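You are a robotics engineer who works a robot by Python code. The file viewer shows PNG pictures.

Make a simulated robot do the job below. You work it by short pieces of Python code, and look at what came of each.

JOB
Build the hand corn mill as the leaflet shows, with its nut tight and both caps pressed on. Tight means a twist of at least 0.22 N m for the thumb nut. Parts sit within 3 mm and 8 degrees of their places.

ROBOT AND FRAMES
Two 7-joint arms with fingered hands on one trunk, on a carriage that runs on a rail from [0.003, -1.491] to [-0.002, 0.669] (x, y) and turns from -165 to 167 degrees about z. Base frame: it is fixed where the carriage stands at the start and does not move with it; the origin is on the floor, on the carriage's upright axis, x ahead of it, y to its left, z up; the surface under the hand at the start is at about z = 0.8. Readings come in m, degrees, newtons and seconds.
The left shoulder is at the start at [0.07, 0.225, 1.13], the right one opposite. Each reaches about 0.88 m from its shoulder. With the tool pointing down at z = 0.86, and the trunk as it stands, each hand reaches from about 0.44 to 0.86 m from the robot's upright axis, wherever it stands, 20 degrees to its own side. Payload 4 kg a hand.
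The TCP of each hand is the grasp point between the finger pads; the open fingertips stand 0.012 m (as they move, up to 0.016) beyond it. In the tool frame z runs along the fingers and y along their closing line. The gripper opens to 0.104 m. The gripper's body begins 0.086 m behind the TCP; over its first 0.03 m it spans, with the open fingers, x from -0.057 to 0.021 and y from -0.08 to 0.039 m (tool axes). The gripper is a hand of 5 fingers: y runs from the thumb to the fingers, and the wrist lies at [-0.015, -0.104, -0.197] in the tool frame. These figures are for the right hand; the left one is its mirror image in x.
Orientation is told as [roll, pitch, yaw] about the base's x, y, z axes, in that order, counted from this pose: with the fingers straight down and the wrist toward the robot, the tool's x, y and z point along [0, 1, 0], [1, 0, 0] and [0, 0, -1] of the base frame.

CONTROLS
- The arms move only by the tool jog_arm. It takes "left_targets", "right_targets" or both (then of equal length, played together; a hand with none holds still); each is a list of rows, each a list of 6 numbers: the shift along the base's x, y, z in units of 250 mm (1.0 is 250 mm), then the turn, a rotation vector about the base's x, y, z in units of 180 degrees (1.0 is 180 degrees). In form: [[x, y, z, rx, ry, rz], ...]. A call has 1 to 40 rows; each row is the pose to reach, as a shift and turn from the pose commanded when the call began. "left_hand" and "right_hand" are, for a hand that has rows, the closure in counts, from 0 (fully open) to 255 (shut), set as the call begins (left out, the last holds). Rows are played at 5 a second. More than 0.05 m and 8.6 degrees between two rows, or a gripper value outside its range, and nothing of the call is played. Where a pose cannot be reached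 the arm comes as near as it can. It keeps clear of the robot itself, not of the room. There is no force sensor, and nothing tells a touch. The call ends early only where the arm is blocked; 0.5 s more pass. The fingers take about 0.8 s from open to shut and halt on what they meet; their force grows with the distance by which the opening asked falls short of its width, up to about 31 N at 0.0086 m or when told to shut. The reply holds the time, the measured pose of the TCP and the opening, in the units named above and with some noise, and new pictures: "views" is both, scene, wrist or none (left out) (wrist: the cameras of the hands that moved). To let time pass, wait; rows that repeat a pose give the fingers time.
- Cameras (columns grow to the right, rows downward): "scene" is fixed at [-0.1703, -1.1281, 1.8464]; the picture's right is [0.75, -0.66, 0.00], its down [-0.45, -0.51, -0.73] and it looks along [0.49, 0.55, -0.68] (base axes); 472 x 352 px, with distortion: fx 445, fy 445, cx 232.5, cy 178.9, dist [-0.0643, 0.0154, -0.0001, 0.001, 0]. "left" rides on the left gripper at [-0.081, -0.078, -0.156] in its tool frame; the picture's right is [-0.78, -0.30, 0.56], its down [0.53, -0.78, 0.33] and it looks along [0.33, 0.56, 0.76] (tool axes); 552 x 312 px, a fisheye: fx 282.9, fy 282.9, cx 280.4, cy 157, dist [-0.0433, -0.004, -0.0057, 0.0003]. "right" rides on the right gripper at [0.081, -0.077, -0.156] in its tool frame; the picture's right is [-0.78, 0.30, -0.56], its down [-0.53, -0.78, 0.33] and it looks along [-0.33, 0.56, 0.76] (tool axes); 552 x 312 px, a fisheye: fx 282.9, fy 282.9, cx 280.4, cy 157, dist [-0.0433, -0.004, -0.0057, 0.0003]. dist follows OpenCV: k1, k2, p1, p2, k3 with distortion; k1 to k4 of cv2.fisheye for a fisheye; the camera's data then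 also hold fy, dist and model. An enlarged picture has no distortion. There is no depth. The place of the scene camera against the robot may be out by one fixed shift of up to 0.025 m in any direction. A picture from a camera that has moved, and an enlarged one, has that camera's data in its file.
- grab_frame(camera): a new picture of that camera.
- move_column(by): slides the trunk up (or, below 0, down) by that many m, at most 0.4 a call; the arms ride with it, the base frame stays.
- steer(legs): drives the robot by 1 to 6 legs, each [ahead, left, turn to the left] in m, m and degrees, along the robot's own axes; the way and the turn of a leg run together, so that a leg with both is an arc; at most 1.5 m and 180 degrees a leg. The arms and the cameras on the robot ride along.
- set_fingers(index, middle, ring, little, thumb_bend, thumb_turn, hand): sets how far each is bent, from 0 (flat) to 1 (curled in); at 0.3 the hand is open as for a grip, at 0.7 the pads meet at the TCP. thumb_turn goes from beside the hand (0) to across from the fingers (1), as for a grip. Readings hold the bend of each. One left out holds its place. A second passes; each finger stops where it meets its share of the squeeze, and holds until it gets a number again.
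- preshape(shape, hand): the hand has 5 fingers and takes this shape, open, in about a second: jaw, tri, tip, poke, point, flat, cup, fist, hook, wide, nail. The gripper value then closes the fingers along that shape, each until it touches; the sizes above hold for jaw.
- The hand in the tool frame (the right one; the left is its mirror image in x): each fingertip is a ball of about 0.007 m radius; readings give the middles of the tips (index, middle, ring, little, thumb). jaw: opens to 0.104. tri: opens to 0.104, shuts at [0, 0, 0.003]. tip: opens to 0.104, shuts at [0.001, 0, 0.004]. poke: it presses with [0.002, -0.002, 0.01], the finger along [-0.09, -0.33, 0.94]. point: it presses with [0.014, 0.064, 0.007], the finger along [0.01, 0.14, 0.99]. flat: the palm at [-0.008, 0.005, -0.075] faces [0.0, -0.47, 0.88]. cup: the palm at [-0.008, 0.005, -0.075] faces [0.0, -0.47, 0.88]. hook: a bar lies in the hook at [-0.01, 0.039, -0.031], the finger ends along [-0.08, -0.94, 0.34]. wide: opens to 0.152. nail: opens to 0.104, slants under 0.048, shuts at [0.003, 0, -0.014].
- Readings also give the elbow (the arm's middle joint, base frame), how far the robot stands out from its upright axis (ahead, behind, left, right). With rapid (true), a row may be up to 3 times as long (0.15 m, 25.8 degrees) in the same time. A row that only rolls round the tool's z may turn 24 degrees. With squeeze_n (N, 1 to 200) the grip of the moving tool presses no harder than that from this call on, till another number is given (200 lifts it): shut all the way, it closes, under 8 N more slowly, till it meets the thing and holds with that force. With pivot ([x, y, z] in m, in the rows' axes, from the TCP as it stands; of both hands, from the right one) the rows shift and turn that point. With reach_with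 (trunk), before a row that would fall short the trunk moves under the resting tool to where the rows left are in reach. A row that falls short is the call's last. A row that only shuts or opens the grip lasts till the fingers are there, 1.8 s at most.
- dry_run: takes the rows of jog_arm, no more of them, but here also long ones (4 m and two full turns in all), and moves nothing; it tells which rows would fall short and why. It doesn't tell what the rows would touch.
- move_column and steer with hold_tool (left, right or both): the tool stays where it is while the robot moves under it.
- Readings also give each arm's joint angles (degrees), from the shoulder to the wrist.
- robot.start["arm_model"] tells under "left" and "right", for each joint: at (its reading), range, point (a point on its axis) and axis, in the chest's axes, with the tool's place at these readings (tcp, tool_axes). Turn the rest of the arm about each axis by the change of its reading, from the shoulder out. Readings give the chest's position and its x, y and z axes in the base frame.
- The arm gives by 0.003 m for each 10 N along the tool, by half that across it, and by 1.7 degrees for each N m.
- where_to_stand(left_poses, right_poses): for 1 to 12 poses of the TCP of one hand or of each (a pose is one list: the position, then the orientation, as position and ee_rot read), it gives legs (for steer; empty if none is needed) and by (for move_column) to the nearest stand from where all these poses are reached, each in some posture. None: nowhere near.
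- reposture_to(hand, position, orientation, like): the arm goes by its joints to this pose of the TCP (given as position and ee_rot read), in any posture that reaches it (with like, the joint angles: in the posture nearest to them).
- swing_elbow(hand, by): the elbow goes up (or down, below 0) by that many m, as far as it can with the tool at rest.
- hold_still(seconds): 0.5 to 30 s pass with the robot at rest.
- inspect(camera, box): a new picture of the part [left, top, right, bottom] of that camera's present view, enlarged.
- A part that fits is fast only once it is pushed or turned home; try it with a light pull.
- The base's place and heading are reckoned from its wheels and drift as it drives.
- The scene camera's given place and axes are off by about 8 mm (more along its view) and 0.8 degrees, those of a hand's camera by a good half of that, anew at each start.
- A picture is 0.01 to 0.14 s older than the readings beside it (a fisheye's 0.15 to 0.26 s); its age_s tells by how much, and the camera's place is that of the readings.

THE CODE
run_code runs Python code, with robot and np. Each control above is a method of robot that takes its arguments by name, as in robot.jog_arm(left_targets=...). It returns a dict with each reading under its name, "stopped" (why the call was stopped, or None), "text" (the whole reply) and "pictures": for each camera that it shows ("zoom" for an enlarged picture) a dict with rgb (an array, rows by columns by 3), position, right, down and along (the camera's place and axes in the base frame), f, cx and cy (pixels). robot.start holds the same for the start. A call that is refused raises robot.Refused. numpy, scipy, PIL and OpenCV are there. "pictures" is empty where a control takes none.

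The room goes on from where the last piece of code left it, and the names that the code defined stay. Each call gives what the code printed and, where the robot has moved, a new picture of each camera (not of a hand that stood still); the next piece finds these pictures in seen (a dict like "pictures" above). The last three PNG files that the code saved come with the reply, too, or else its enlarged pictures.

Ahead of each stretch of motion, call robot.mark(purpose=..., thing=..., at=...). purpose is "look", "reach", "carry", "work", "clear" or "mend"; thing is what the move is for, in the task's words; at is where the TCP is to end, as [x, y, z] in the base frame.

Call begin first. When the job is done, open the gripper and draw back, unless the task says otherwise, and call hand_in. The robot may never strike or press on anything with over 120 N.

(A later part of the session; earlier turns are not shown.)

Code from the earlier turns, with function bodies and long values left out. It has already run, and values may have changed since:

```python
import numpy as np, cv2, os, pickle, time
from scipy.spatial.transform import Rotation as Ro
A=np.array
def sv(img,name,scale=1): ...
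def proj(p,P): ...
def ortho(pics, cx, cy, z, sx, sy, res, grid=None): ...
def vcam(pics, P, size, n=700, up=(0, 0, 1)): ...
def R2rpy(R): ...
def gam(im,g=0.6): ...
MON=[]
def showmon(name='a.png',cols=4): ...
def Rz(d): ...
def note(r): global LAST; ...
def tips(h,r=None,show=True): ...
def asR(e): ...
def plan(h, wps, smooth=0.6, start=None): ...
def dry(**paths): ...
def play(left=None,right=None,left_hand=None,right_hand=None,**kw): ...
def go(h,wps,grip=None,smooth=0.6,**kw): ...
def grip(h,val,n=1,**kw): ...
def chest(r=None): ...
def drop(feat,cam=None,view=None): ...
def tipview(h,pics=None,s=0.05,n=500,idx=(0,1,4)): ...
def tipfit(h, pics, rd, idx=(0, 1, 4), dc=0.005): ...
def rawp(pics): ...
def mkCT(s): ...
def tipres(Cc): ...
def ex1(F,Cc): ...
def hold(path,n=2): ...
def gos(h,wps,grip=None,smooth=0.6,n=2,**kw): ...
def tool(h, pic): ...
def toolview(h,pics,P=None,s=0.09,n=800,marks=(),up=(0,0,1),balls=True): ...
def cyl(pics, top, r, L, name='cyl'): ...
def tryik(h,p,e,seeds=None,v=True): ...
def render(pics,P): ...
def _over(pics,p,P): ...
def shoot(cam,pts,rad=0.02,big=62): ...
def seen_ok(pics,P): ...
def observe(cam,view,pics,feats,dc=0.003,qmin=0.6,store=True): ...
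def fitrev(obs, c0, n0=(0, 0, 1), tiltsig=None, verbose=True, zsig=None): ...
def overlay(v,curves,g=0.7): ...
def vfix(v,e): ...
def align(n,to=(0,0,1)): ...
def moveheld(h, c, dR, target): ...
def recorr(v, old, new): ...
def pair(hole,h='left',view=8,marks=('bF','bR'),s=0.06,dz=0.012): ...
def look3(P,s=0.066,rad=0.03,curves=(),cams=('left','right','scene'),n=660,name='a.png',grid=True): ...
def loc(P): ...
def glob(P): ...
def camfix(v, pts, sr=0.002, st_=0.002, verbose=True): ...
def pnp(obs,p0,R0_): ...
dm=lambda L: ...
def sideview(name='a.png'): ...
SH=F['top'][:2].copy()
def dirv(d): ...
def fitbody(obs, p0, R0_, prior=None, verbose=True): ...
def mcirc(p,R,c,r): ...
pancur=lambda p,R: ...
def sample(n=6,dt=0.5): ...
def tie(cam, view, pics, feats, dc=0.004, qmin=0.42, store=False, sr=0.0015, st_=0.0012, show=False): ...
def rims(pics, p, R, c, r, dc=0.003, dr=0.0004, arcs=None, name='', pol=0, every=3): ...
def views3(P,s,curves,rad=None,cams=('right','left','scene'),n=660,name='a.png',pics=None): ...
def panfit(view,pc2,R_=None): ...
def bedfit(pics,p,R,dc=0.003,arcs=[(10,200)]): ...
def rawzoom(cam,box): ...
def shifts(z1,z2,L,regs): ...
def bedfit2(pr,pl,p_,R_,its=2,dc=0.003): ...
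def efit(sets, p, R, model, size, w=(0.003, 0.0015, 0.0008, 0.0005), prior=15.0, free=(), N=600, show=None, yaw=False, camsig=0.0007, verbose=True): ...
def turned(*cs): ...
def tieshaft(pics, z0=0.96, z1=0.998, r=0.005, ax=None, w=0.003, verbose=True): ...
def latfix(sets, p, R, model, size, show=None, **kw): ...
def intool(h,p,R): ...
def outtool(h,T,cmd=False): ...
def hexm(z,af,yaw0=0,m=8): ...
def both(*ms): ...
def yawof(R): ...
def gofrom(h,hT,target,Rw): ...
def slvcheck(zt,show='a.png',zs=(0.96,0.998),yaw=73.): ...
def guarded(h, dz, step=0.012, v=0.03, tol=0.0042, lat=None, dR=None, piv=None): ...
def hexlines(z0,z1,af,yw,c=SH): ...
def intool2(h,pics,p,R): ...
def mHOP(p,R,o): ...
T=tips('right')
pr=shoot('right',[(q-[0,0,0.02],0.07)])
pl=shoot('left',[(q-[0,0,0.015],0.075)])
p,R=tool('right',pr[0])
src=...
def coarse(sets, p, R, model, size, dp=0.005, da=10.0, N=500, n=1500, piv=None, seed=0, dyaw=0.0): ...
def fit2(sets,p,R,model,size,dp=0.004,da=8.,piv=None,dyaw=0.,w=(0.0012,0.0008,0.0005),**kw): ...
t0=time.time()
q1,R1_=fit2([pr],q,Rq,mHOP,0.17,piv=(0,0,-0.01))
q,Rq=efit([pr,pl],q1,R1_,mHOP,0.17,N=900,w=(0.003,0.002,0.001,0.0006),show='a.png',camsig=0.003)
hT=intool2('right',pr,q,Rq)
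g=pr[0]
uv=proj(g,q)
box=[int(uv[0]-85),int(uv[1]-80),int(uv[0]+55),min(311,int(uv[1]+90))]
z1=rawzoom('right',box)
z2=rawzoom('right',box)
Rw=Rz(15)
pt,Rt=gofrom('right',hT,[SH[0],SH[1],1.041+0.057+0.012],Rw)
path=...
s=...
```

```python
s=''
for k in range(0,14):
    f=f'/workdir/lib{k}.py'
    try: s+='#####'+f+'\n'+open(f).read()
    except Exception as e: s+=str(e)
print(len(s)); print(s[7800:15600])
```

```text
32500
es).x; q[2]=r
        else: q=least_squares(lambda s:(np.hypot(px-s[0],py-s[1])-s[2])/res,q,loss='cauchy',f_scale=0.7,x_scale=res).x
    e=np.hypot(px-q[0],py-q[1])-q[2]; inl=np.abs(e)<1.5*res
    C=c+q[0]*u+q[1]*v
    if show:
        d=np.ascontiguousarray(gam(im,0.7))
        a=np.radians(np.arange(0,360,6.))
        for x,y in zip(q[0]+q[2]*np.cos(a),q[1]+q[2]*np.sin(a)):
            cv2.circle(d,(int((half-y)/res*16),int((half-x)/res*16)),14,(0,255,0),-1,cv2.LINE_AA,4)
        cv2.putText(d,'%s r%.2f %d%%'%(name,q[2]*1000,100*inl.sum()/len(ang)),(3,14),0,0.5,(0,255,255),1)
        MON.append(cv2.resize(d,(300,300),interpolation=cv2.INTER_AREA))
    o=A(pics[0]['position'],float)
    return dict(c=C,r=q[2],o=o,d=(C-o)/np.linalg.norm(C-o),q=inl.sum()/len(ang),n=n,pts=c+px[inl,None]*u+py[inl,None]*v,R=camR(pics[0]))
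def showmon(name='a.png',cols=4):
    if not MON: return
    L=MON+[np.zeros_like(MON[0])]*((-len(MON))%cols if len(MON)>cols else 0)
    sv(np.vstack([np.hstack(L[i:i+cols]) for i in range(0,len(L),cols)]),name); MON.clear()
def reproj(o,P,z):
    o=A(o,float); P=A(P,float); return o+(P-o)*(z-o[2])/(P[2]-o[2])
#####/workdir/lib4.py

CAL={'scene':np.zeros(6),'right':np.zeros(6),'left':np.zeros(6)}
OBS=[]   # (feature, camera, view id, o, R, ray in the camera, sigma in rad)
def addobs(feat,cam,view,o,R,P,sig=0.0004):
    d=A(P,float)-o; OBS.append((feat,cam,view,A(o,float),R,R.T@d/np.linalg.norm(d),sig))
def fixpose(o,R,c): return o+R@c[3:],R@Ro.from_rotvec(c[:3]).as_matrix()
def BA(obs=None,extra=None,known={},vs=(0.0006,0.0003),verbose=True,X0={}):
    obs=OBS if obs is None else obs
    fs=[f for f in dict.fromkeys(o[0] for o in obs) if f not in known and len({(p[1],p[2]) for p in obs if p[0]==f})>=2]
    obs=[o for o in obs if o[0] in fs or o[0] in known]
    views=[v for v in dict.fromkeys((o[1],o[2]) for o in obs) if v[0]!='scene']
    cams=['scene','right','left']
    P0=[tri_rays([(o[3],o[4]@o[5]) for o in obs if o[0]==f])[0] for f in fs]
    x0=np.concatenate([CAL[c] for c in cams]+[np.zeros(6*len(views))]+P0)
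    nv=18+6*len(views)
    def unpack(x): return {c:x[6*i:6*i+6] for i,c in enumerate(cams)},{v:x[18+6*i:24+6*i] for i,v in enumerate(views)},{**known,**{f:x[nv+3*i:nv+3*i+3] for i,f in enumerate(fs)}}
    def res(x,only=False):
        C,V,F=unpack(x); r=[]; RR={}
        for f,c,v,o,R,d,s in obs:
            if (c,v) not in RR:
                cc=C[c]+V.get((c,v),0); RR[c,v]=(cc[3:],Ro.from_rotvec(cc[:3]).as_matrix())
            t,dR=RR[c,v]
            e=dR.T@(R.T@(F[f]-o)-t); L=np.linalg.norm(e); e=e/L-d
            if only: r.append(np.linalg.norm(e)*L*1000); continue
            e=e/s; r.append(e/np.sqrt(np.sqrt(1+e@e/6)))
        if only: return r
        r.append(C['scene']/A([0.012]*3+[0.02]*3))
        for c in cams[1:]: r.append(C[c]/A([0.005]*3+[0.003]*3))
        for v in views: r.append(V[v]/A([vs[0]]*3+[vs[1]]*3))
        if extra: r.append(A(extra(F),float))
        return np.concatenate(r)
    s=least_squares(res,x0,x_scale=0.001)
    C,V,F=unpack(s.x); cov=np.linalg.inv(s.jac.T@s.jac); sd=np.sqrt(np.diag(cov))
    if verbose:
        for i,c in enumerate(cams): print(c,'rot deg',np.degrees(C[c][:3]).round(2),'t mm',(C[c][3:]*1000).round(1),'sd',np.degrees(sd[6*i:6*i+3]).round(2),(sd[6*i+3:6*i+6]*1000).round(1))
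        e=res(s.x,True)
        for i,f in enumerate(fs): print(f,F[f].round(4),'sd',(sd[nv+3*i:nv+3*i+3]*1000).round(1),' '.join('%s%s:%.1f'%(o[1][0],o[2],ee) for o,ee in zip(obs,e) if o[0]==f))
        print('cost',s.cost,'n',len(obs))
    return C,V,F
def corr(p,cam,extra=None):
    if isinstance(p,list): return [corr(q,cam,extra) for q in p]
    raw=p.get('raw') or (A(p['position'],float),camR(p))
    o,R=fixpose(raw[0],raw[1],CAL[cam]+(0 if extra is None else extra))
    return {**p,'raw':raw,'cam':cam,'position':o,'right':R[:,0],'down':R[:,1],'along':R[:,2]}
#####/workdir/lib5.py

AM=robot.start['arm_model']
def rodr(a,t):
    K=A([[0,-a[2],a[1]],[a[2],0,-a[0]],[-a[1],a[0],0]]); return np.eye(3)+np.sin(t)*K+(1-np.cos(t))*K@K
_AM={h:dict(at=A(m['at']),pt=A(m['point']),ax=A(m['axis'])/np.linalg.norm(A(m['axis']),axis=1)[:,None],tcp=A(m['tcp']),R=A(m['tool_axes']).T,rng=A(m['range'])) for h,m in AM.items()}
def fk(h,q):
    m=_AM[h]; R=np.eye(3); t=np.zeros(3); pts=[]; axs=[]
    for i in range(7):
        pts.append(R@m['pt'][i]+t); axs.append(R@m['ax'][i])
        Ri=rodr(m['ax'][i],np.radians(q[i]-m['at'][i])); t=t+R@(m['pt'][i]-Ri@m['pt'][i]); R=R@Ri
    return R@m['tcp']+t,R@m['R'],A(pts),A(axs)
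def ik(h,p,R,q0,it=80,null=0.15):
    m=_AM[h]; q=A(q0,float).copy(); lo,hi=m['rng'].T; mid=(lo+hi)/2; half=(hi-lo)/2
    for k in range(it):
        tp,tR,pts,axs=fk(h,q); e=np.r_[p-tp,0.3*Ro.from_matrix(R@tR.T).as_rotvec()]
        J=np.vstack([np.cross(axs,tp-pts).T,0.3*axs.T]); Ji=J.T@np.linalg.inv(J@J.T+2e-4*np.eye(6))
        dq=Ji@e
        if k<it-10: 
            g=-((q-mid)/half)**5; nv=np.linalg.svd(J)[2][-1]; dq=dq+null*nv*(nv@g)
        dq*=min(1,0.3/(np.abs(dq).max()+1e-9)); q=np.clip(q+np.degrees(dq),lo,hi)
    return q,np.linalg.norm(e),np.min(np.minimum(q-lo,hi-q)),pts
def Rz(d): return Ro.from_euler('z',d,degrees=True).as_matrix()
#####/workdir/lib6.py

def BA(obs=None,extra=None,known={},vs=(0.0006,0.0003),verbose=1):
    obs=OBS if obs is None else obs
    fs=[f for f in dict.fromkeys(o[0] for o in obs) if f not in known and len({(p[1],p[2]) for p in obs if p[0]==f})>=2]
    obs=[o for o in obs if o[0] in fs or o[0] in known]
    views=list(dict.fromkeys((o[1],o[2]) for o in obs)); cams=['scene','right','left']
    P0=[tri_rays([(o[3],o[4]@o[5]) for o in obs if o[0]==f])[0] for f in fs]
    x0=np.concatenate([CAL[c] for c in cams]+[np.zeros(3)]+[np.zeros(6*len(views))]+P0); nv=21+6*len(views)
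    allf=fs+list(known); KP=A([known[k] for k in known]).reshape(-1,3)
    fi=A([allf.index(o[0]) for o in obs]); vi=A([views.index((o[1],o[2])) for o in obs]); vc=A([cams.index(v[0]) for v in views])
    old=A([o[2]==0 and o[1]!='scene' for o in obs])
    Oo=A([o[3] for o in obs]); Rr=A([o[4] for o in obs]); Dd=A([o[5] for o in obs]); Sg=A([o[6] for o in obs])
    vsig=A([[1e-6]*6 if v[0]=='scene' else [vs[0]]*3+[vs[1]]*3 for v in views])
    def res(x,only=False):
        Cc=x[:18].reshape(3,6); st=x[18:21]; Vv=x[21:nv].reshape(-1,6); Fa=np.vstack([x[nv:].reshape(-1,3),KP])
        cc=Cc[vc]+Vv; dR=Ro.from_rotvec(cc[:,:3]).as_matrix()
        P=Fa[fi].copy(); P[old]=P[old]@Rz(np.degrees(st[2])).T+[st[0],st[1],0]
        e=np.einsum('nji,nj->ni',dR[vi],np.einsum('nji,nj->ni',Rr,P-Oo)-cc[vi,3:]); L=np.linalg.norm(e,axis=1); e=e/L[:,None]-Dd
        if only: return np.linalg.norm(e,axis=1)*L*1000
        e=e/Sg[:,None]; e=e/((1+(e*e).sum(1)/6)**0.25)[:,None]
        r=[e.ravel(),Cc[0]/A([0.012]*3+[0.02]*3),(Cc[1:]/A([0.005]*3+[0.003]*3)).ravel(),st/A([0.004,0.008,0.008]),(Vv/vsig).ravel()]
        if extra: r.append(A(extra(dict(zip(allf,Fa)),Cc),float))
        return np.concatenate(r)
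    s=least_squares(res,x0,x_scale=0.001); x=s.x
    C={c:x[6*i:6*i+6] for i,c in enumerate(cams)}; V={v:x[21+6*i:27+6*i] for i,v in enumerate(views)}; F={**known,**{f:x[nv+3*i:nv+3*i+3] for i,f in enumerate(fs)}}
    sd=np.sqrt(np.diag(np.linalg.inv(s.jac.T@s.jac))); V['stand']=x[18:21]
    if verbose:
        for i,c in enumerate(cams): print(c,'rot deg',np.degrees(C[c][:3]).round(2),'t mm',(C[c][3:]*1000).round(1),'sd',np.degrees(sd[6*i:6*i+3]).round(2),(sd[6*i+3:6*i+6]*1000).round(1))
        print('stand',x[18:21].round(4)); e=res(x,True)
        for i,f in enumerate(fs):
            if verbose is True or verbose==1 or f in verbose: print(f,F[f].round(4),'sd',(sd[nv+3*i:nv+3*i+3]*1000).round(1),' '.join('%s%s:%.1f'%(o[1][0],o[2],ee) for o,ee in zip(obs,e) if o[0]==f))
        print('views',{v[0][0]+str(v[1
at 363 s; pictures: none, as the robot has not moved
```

```python
print(s[23400:30500])
import inspect as _i
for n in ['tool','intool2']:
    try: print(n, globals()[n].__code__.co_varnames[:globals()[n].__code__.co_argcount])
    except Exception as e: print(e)
print(len(path), path[0][0], path[-1][0], R2rpy(path[-1][1]))
```

```text
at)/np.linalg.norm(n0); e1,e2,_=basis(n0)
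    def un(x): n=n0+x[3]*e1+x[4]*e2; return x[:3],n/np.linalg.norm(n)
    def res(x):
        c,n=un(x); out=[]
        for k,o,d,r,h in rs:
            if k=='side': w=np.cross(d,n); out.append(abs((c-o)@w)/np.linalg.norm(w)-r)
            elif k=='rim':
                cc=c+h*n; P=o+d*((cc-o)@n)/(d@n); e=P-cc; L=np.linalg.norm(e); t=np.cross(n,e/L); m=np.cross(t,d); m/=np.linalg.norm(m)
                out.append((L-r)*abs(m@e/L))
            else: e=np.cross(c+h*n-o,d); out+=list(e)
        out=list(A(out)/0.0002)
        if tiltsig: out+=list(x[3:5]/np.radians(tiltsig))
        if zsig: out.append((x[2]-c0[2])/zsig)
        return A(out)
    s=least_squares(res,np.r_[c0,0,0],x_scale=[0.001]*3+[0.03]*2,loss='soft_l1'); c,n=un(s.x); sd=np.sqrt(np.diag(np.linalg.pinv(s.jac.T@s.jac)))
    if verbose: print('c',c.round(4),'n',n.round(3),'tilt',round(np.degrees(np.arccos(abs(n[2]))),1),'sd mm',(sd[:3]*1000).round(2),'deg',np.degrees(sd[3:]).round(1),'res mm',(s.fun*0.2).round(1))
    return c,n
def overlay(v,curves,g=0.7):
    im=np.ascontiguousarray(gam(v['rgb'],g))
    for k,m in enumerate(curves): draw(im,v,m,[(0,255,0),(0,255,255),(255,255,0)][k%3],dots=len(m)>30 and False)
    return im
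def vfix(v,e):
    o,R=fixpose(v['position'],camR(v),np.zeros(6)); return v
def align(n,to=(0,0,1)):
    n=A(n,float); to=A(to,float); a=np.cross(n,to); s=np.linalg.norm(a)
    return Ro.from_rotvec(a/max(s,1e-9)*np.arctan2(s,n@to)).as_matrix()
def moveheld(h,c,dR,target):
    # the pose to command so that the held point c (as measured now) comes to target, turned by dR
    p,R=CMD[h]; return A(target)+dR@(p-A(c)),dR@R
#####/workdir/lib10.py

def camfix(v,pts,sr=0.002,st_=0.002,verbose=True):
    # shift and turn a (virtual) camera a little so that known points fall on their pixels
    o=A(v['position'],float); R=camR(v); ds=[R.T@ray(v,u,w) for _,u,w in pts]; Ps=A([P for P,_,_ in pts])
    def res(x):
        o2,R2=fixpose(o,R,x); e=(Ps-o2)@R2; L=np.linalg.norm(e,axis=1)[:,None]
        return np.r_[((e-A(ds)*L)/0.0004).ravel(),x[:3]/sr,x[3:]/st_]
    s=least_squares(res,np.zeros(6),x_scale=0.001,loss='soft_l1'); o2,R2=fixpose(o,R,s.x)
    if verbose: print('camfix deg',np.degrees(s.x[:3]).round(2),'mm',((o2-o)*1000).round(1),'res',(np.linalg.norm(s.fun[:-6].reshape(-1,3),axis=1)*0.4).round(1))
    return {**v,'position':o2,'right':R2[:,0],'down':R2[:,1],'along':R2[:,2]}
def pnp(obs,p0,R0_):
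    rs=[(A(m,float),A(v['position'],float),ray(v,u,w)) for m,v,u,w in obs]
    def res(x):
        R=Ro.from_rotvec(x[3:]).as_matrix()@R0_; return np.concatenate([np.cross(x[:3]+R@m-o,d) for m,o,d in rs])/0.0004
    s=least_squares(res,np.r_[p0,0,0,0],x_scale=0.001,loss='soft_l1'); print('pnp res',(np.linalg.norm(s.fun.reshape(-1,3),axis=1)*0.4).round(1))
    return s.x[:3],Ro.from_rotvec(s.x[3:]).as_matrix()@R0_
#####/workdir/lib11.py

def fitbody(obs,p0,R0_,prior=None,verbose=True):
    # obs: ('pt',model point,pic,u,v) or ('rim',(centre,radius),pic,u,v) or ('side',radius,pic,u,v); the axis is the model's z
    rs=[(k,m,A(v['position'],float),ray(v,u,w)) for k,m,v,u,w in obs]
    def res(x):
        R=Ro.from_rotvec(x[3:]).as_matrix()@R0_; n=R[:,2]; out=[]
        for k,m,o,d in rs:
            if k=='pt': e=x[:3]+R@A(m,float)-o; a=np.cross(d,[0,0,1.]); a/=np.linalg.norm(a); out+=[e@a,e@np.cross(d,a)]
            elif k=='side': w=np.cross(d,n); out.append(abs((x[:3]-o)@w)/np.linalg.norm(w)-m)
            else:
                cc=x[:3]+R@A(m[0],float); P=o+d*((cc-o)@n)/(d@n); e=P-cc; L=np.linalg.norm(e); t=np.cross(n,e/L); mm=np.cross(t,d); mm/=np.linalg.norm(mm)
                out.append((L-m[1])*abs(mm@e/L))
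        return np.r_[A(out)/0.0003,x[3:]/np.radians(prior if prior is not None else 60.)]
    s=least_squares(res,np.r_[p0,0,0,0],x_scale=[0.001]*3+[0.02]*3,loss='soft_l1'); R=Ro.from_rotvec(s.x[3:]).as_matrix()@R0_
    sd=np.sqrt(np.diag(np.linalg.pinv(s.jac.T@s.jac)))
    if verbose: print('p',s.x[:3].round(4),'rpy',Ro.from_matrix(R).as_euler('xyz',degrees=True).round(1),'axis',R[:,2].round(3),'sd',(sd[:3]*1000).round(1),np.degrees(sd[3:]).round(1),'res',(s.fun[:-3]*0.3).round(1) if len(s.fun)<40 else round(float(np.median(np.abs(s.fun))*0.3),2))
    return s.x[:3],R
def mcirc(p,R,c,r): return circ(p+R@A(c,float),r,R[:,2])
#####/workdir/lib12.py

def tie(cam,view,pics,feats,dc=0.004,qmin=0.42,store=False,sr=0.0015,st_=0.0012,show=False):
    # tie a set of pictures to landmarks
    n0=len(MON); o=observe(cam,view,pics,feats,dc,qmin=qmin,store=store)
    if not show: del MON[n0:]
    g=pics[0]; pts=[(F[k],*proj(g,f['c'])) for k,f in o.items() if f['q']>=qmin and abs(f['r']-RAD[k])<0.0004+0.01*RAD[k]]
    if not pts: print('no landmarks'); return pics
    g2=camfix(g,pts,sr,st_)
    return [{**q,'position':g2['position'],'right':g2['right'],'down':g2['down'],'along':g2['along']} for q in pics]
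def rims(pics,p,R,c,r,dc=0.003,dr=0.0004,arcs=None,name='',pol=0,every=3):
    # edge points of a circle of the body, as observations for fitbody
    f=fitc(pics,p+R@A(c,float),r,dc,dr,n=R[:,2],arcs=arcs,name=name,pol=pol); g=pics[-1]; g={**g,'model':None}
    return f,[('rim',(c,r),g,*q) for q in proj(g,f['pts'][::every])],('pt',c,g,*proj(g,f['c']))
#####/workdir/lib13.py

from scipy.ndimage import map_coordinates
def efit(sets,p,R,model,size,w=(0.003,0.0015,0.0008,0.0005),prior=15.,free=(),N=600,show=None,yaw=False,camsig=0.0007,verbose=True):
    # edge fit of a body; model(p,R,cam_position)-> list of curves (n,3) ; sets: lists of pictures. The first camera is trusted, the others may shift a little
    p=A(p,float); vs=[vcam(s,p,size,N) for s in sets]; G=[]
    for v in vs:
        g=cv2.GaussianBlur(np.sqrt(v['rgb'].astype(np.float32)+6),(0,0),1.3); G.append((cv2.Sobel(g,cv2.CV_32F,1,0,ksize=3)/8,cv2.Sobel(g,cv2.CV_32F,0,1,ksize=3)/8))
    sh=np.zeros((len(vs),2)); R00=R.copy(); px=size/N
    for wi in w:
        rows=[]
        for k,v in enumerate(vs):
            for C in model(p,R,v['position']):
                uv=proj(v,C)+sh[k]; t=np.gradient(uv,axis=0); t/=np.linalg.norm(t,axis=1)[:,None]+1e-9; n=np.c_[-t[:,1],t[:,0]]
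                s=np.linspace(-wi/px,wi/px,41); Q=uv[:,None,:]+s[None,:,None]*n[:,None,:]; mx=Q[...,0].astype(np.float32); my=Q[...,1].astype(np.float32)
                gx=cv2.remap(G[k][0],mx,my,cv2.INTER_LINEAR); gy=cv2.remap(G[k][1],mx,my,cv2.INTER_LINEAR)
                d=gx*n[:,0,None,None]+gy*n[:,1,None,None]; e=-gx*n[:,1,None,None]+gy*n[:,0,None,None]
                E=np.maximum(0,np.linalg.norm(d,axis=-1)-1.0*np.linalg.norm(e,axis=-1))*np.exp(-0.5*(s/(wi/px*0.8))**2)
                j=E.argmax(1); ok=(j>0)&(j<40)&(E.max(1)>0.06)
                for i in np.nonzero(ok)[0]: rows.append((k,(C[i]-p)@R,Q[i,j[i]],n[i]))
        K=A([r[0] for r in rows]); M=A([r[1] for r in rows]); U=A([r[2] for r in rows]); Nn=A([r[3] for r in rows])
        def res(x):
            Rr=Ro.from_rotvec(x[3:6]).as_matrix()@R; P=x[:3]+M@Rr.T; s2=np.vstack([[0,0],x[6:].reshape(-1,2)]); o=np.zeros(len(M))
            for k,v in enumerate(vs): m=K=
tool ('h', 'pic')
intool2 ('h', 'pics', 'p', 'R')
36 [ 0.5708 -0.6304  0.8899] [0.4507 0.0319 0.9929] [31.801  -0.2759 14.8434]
at 363 s; pictures: none, as the robot has not moved
```

```python
for p,R in path:
    hp=p+R@hT[0]; n=(R@hT[1])[:,2]
    print(p.round(4),R2rpy(R).round(1),'hopper top',hp.round(4),'axis',n.round(3))
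import inspect as _i
print([c for c in mHOP.__closure__[0].cell_contents])
```

```text
[ 0.5708 -0.6304  0.8899] [24. -0.  0.] hopper top [ 0.5708 -0.6268  0.8946] axis [0.005 0.136 0.991]
[ 0.5702 -0.6247  0.8979] [24. -0.  0.] hopper top [ 0.5701 -0.6211  0.9026] axis [0.005 0.136 0.991]
[ 0.5691 -0.6156  0.9105] [24. -0.  0.] hopper top [ 0.5691 -0.612   0.9151] axis [0.005 0.136 0.991]
[ 0.5675 -0.6023  0.9274] [24.   0.   0.1] hopper top [ 0.5674 -0.5987  0.932 ] axis [0.005 0.135 0.991]
[ 0.5645 -0.5822  0.9465] [24.3  0.   0.5] hopper top [ 0.5644 -0.5786  0.9512] axis [0.004 0.131 0.991]
[ 0.5605 -0.5575  0.9646] [24.7  0.1  1.4] hopper top [ 0.5603 -0.5539  0.9693] axis [0.003 0.123 0.992]
[ 0.5554 -0.5282  0.9814] [25.4  0.1  2.6] hopper top [ 0.5552 -0.5247  0.9862] axis [0.001 0.112 0.994]
[ 0.5493 -0.4943  0.9971] [26.2  0.1  4.2] hopper top [ 0.549  -0.4909  1.0019] axis [-0.     0.097  0.995]
[ 0.5428 -0.459   1.0124] [27.2  0.1  6. ] hopper top [ 0.5424 -0.4557  1.0173] axis [-0.001  0.081  0.997]
[ 0.5363 -0.4236  1.0278] [28.1  0.1  7.7] hopper top [ 0.5358 -0.4204  1.0327] axis [-0.002  0.065  0.998]
[ 0.5299 -0.3883  1.0431] [29.   0.1  9.5] hopper top [ 0.5293 -0.3852  1.048 ] axis [-0.002  0.049  0.999]
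[ 0.5234 -0.353   1.0584] [29.9 -0.  11.2] hopper top [ 0.5227 -0.3499  1.0634] axis [-0.002  0.033  0.999]
[ 0.5166 -0.3172  1.0719] [30.7 -0.1 12.7] hopper top [ 0.5159 -0.3143  1.0769] axis [-0.001  0.02   1.   ]
[ 0.5095 -0.2809  1.0828] [31.3 -0.2 13.8] hopper top [ 0.5087 -0.278   1.0878] axis [-0.001  0.009  1.   ]
[ 0.502  -0.2439  1.091 ] [31.6 -0.2 14.5] hopper top [ 0.5012 -0.2411  1.0961] axis [-0.     0.003  1.   ]
[ 0.4941 -0.2064  1.0966] [31.8 -0.3 14.8] hopper top [ 0.4933 -0.2036  1.1017] axis [-0.  0.  1.]
[ 0.486  -0.1684  1.1001] [31.8 -0.3 14.8] hopper top [ 0.4851 -0.1656  1.1053] axis [-0. -0.  1.]
[ 0.4778 -0.1303  1.1036] [31.8 -0.3 14.8] hopper top [ 0.4769 -0.1275  1.1087] axis [-0. -0.  1.]
[ 0.4698 -0.0928  1.1069] [31.8 -0.3 14.8] hopper top [ 0.4689 -0.09    1.112 ] axis [-0. -0.  1.]
[ 0.4631 -0.0583  1.1092] [31.8 -0.3 14.8] hopper top [ 0.4622 -0.0554  1.1143] axis [-0. -0.  1.]
[ 0.4577 -0.027   1.1103] [31.8 -0.3 14.8] hopper top [ 0.4569 -0.0242  1.1154] axis [-0. -0.  1.]
[ 0.454  -0.0015  1.1091] [31.8 -0.3 14.8] hopper top [0.4532 0.0013 1.1142] axis [-0. -0.  1.]
[0.4521 0.0156 1.104 ] [31.8 -0.3 14.8] hopper top [0.4513 0.0184 1.1091] axis [-0. -0.  1.]
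[0.4512 0.026  1.0957] [31.8 -0.3 14.8] hopper top [0.4504 0.0288 1.1008] axis [-0. -0.  1.]
[0.4508 0.0313 1.0843] [31.8 -0.3 14.8] hopper top [0.45   0.0341 1.0894] axis [-0. -0.  1.]
[0.4507 0.0319 1.0701] [31.8 -0.3 14.8] hopper top [0.4499 0.0347 1.0752] axis [-0. -0.  1.]
[0.4507 0.0319 1.0552] [31.8 -0.3 14.8] hopper top [0.4499 0.0347 1.0603] axis [-0. -0.  1.]
[0.4507 0.0319 1.0398] [31.8 -0.3 14.8] hopper top [0.4499 0.0347 1.0449] axis [-0. -0.  1.]
[0.4507 0.0319 1.0241] [31.8 -0.3 14.8] hopper top [0.4499 0.0347 1.0292] axis [-0. -0.  1.]
[0.4507 0.0319 1.0111] [31.8 -0.3 14.8] hopper top [0.4499 0.0347 1.0162] axis [-0. -0.  1.]
[0.4507 0.0319 1.0016] [31.8 -0.3 14.8] hopper top [0.4499 0.0347 1.0067] axis [-0. -0.  1.]
[0.4507 0.0319 0.9955] [31.8 -0.3 14.8] hopper top [0.4499 0.0347 1.0006] axis [-0. -0.  1.]
[0.4507 0.0319 0.9929] [31.8 -0.3 14.8] hopper top [0.4499 0.0347 0.998 ] axis [-0. -0.  1.]
[0.4507 0.0319 0.9929] [31.8 -0.3 14.8] hopper top [0.4499 0.0347 0.998 ] axis [-0. -0.  1.]
[0.4507 0.0319 0.9929] [31.8 -0.3 14.8] hopper top [0.4499 0.0347 0.998 ] axis [-0. -0.  1.]
[0.4507 0.0319 0.9929] [31.8 -0.3 14.8] hopper top [0.4499 0.0347 0.998 ] axis [-0. -0.  1.]
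Traceback (most recent call last):
  File "code179", line 5, in <module>
    print([c for c in mHOP.__closure__[0].cell_contents])
                      ~~~~~~~~~~~~~~~~^^^
TypeError: 'NoneType' object is not subscriptable
at 363 s; pictures: none, as the robot has not moved
```

```python
robot.mark(purpose='carry',thing='hopper',at=[0.4507,0.0319,0.966])
r=play(right=path); tips('right')
hp,hR=outtool('right',hT)
pl=shoot('left',[(hp-A([0,0,0.03]),0.07),(A([SH[0],SH[1],1.02]),0.025)]); pr=shoot('right',[(hp-A([0,0,0.02]),0.07),(A([SH[0],SH[1],1.02]),0.025)])
pl=tieshaft(pl,1.01,1.037,r=0.0039); pr=tieshaft(pr,1.01,1.037,r=0.0039); showmon('b.png')
vl=vcam(pl,hp-A([0,0,0.03]),0.2,700); vr=vcam(pr,hp-A([0,0,0.03]),0.2,700)
sv(np.hstack([overlay(vl,mHOP(hp,hR,vl['position'])),overlay(vr,mHOP(hp,hR,vr['position']))]),'a.png')
```

```text
right t 370.3 [0.4513, 0.0318, 0.9929] [31.7, -0.4, 14.7] open 0.1017 off mm [ 0.6 -0.1  0. ] deg [-0.1 -0.1 -0.1] q [85.8, -0.1, -96.8, 95.3, 41.2, -59.8, 114.4] elbow [0.4322, -0.4208, 1.1884] chest z 1.2162
right tri bend [0.29, 0.35, 1.0, 1.0, 0.3, 0.97] tips mm [[8.6, 60.2, 2.3], [-9.0, 53.0, 5.0], [-25.1, -3.9, -66.6], [-37.4, -6.3, -71.5], [-0.7, -60.0, 1.6]]
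shaft seen -0.15 mm along [0.94 0.34 0.  ]
shaft seen -0.15 mm along [-0.41  0.91  0.  ]
at 370 s; pictures: scene, right, b.png, a.png
```

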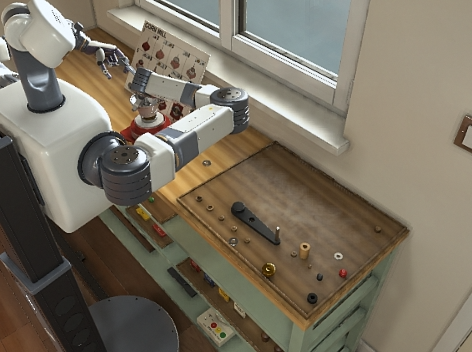

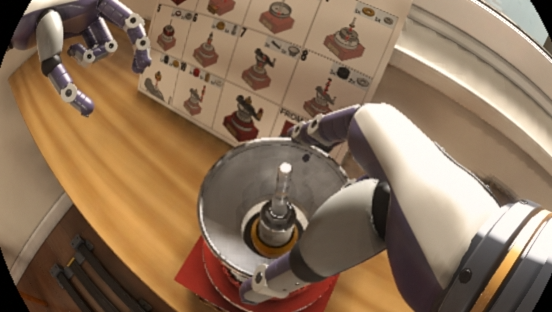

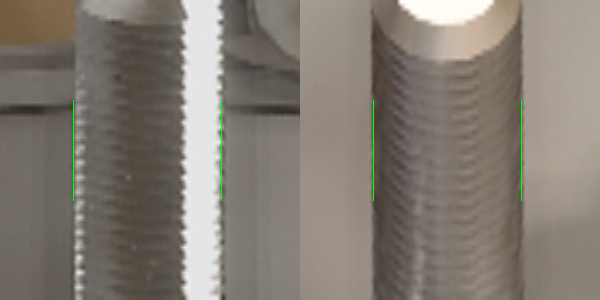

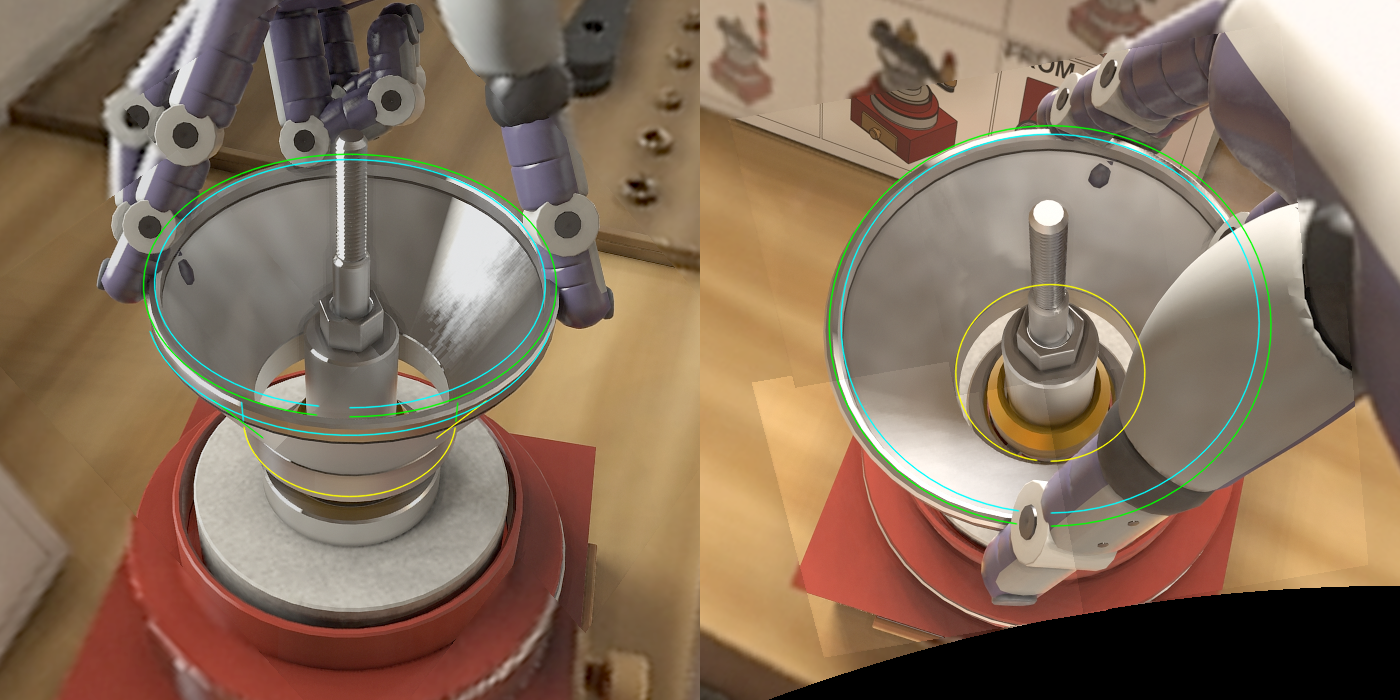

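```python
hp2,hR2=fit2([pl,pr],hp-A([0,0,0.002]),hR,mHOP,0.15,dp=0.003,da=5.,show='a.png')
bot=hp2-0.057*hR2[:,2]; print('top',hp2,'skirt bottom',bot,'from shaft mm',(bot[:2]-A(SH[:2]))*1000)
```

```text
coarse [0.4492 0.0354 0.9966] [-0.02   0.006  1.   ] score 1.043
efit p [0.4491 0.0352 0.9964] rpy [-0.7 -1.2 14.9] axis [-0.024  0.006  1.   ] sd [0.1 0.1 0.1] [0.1 0.1 0.1] cam shift mm [[-0.1, 0.0]] n 408
top [0.4491 0.0352 0.9964] skirt bottom [0.4504 0.0349 0.9395] from shaft mm [0.5277 0.126 ]
at 370 s; pictures: a.png
```

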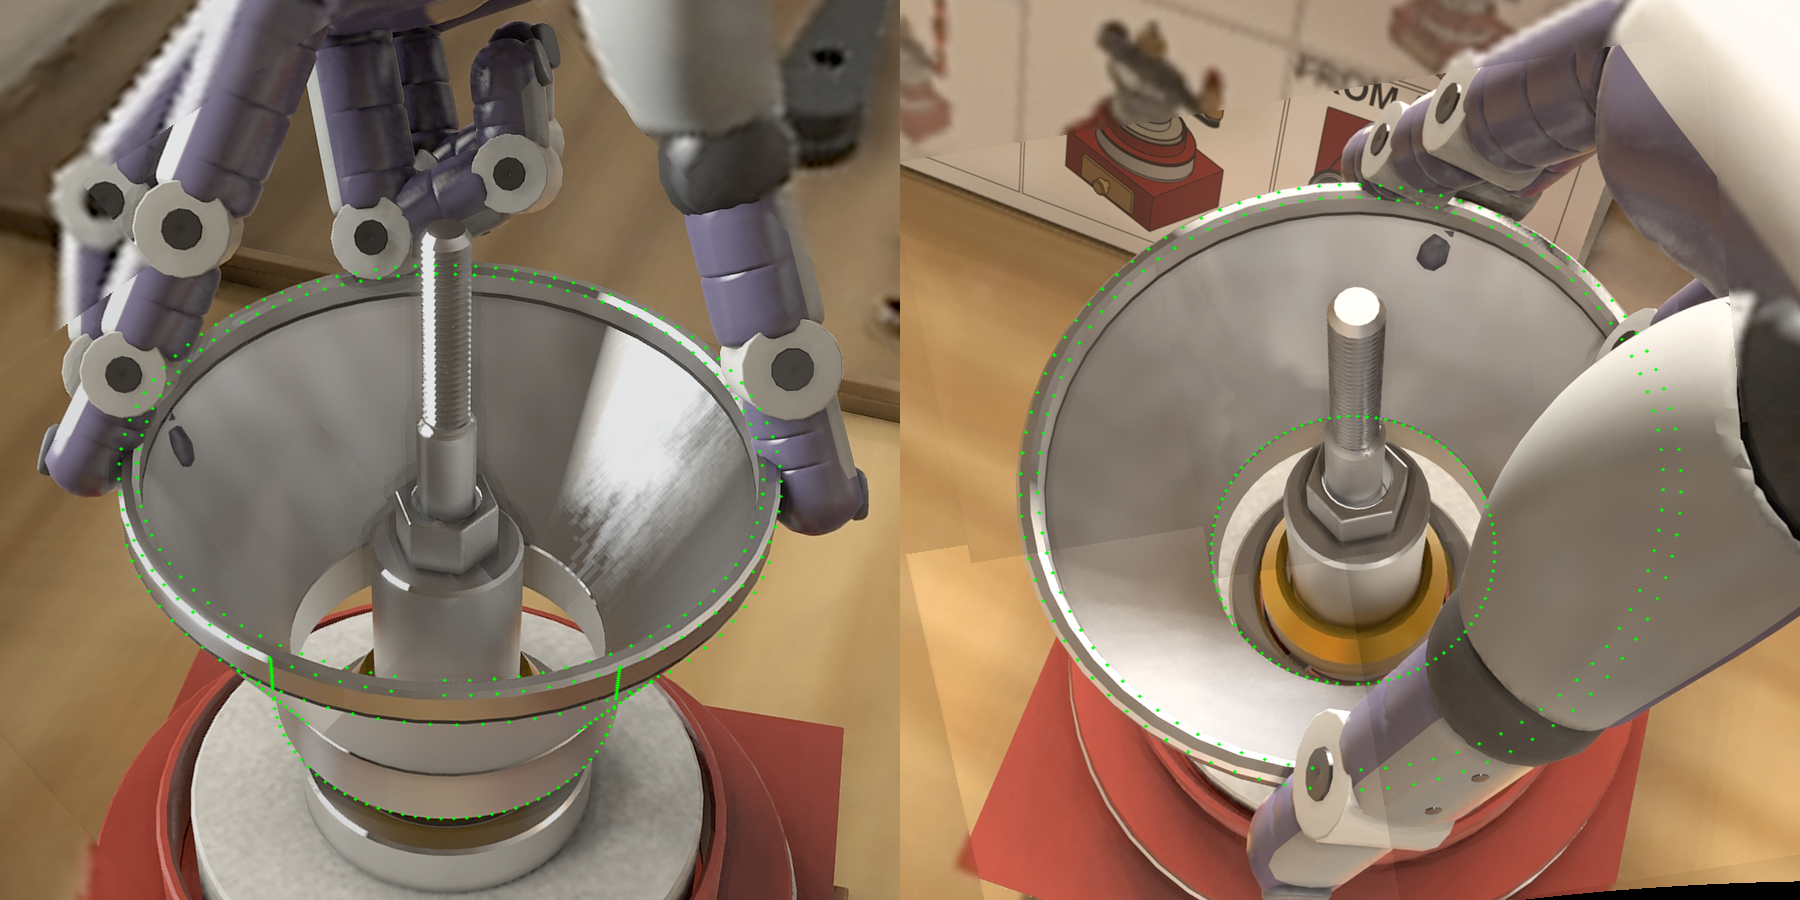

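```python
ok=guarded('right',-0.0255,step=0.009,v=0.025,lat=np.r_[A(SH[:2])-bot[:2],0],dR=align(hR2[:,2]),piv=bot)
tips('right')
time.sleep(0.3)
hp=A([SH[0],SH[1],0.971])
pl=shoot('left',[(hp-A([0,0,0.03]),0.07),(A([SH[0],SH[1],1.02]),0.025)]); pr=shoot('right',[(hp-A([0,0,0.02]),0.07),(A([SH[0],SH[1],1.02]),0.025)])
pl=tieshaft(pl,1.01,1.037,r=0.0039); pr=tieshaft(pr,1.01,1.037,r=0.0039); MON.clear()
hp2,hR2=fit2([pl,pr],hp,np.eye(3),mHOP,0.15,dp=0.003,da=5.,show='a.png')
bot=hp2-0.057*hR2[:,2]; print('top',hp2,'skirt bottom',bot,'from shaft mm',(bot[:2]-A(SH[:2]))*1000)
```

```text
step 0 z 0.9844 off [-0.  -0.1 -0.4] fingers 1.7
 step 1 z 0.9759 off [ 0.4  0.3 -0.8] fingers 1.0
 step 2 z 0.9674 off [ 0.9 -0.5 -0.6] fingers 1.0
right tri bend [0.29, 0.35, 1.0, 1.0, 0.3, 0.97] tips mm [[8.6, 60.2, 2.3], [-9.0, 53.0, 5.0], [-25.1, -3.9, -66.6], [-37.4, -6.3, -71.5], [-0.1, -60.1, 0.8]]
shaft seen -0.25 mm along [0.94 0.34 0.  ]
shaft seen -1.4 mm along [-0.47  0.88  0.  ]
coarse [0.4504 0.0357 0.9718] [ 0.005 -0.004  1.   ] score 0.978
efit p [0.4506 0.0352 0.9713] rpy [-0.1  0.3  0. ] axis [0.006 0.002 1.   ] sd [0.  0.1 0.1] [0.1 0.1 0.1] cam shift mm [[-0.7, -0.3]] n 398
top [0.4506 0.0352 0.9713] skirt bottom [0.4502 0.0351 0.9143] from shaft mm [0.3371 0.3834]
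at 373 s; pictures: scene, right, a.png
```

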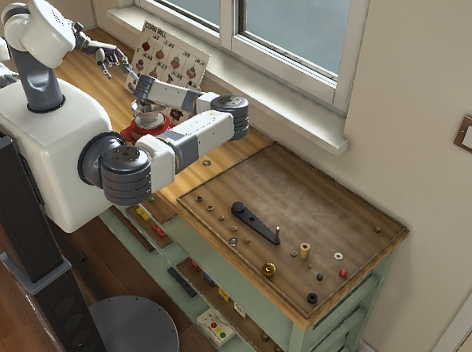

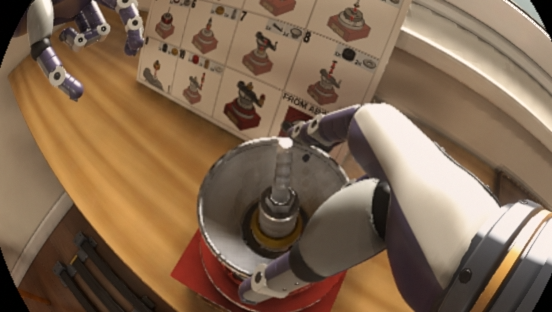

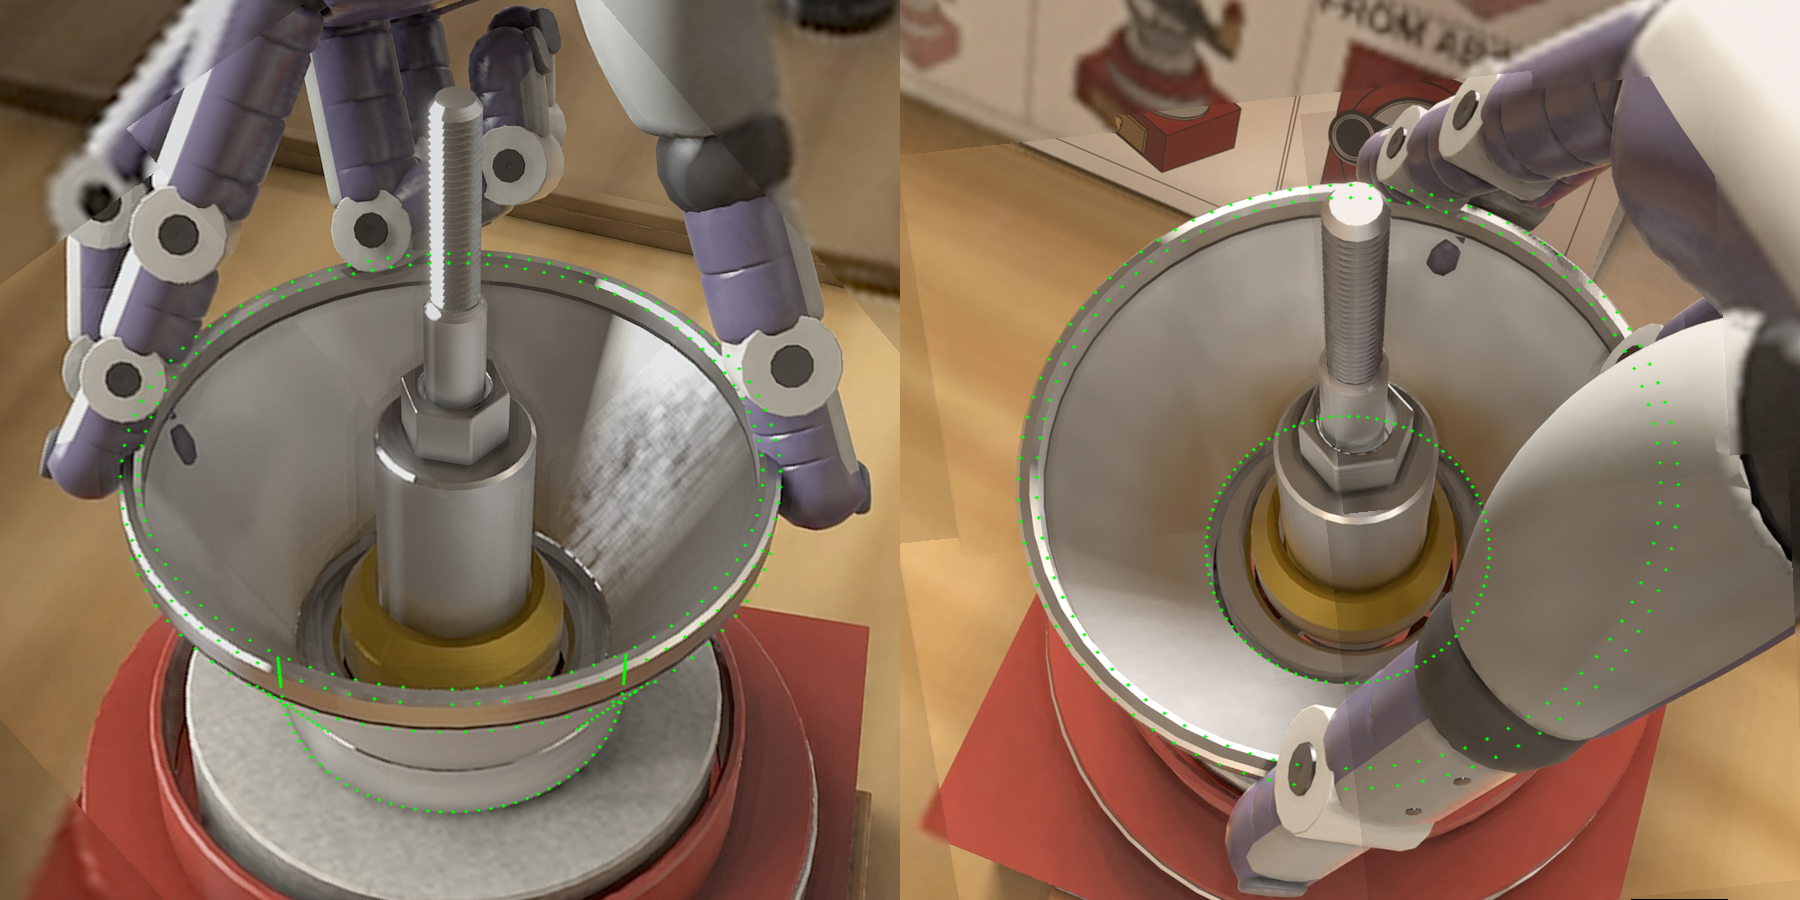

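```python
C0=A([0.459,-0.51,0.82])
ps=shoot('scene',[(C0,0.12)],big=30); pl=shoot('left',[(C0,0.12)])
vs=vcam(ps,C0,0.26,900); vl=vcam(pl,C0,0.16,900)
sv(np.hstack([gam(vs['rgb'],0.55),gam(vl['rgb'],0.55)]),'a.png')
sv(gam(ortho(ps,0.459,-0.51,0.8176,0.12,0.26,0.0002,grid=0.02),0.55),'b.png')
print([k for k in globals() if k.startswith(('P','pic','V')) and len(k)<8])
```

```text
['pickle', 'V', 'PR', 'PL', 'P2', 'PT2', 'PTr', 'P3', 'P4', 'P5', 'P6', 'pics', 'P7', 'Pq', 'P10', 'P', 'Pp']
at 373 s; pictures: a.png, b.png
```

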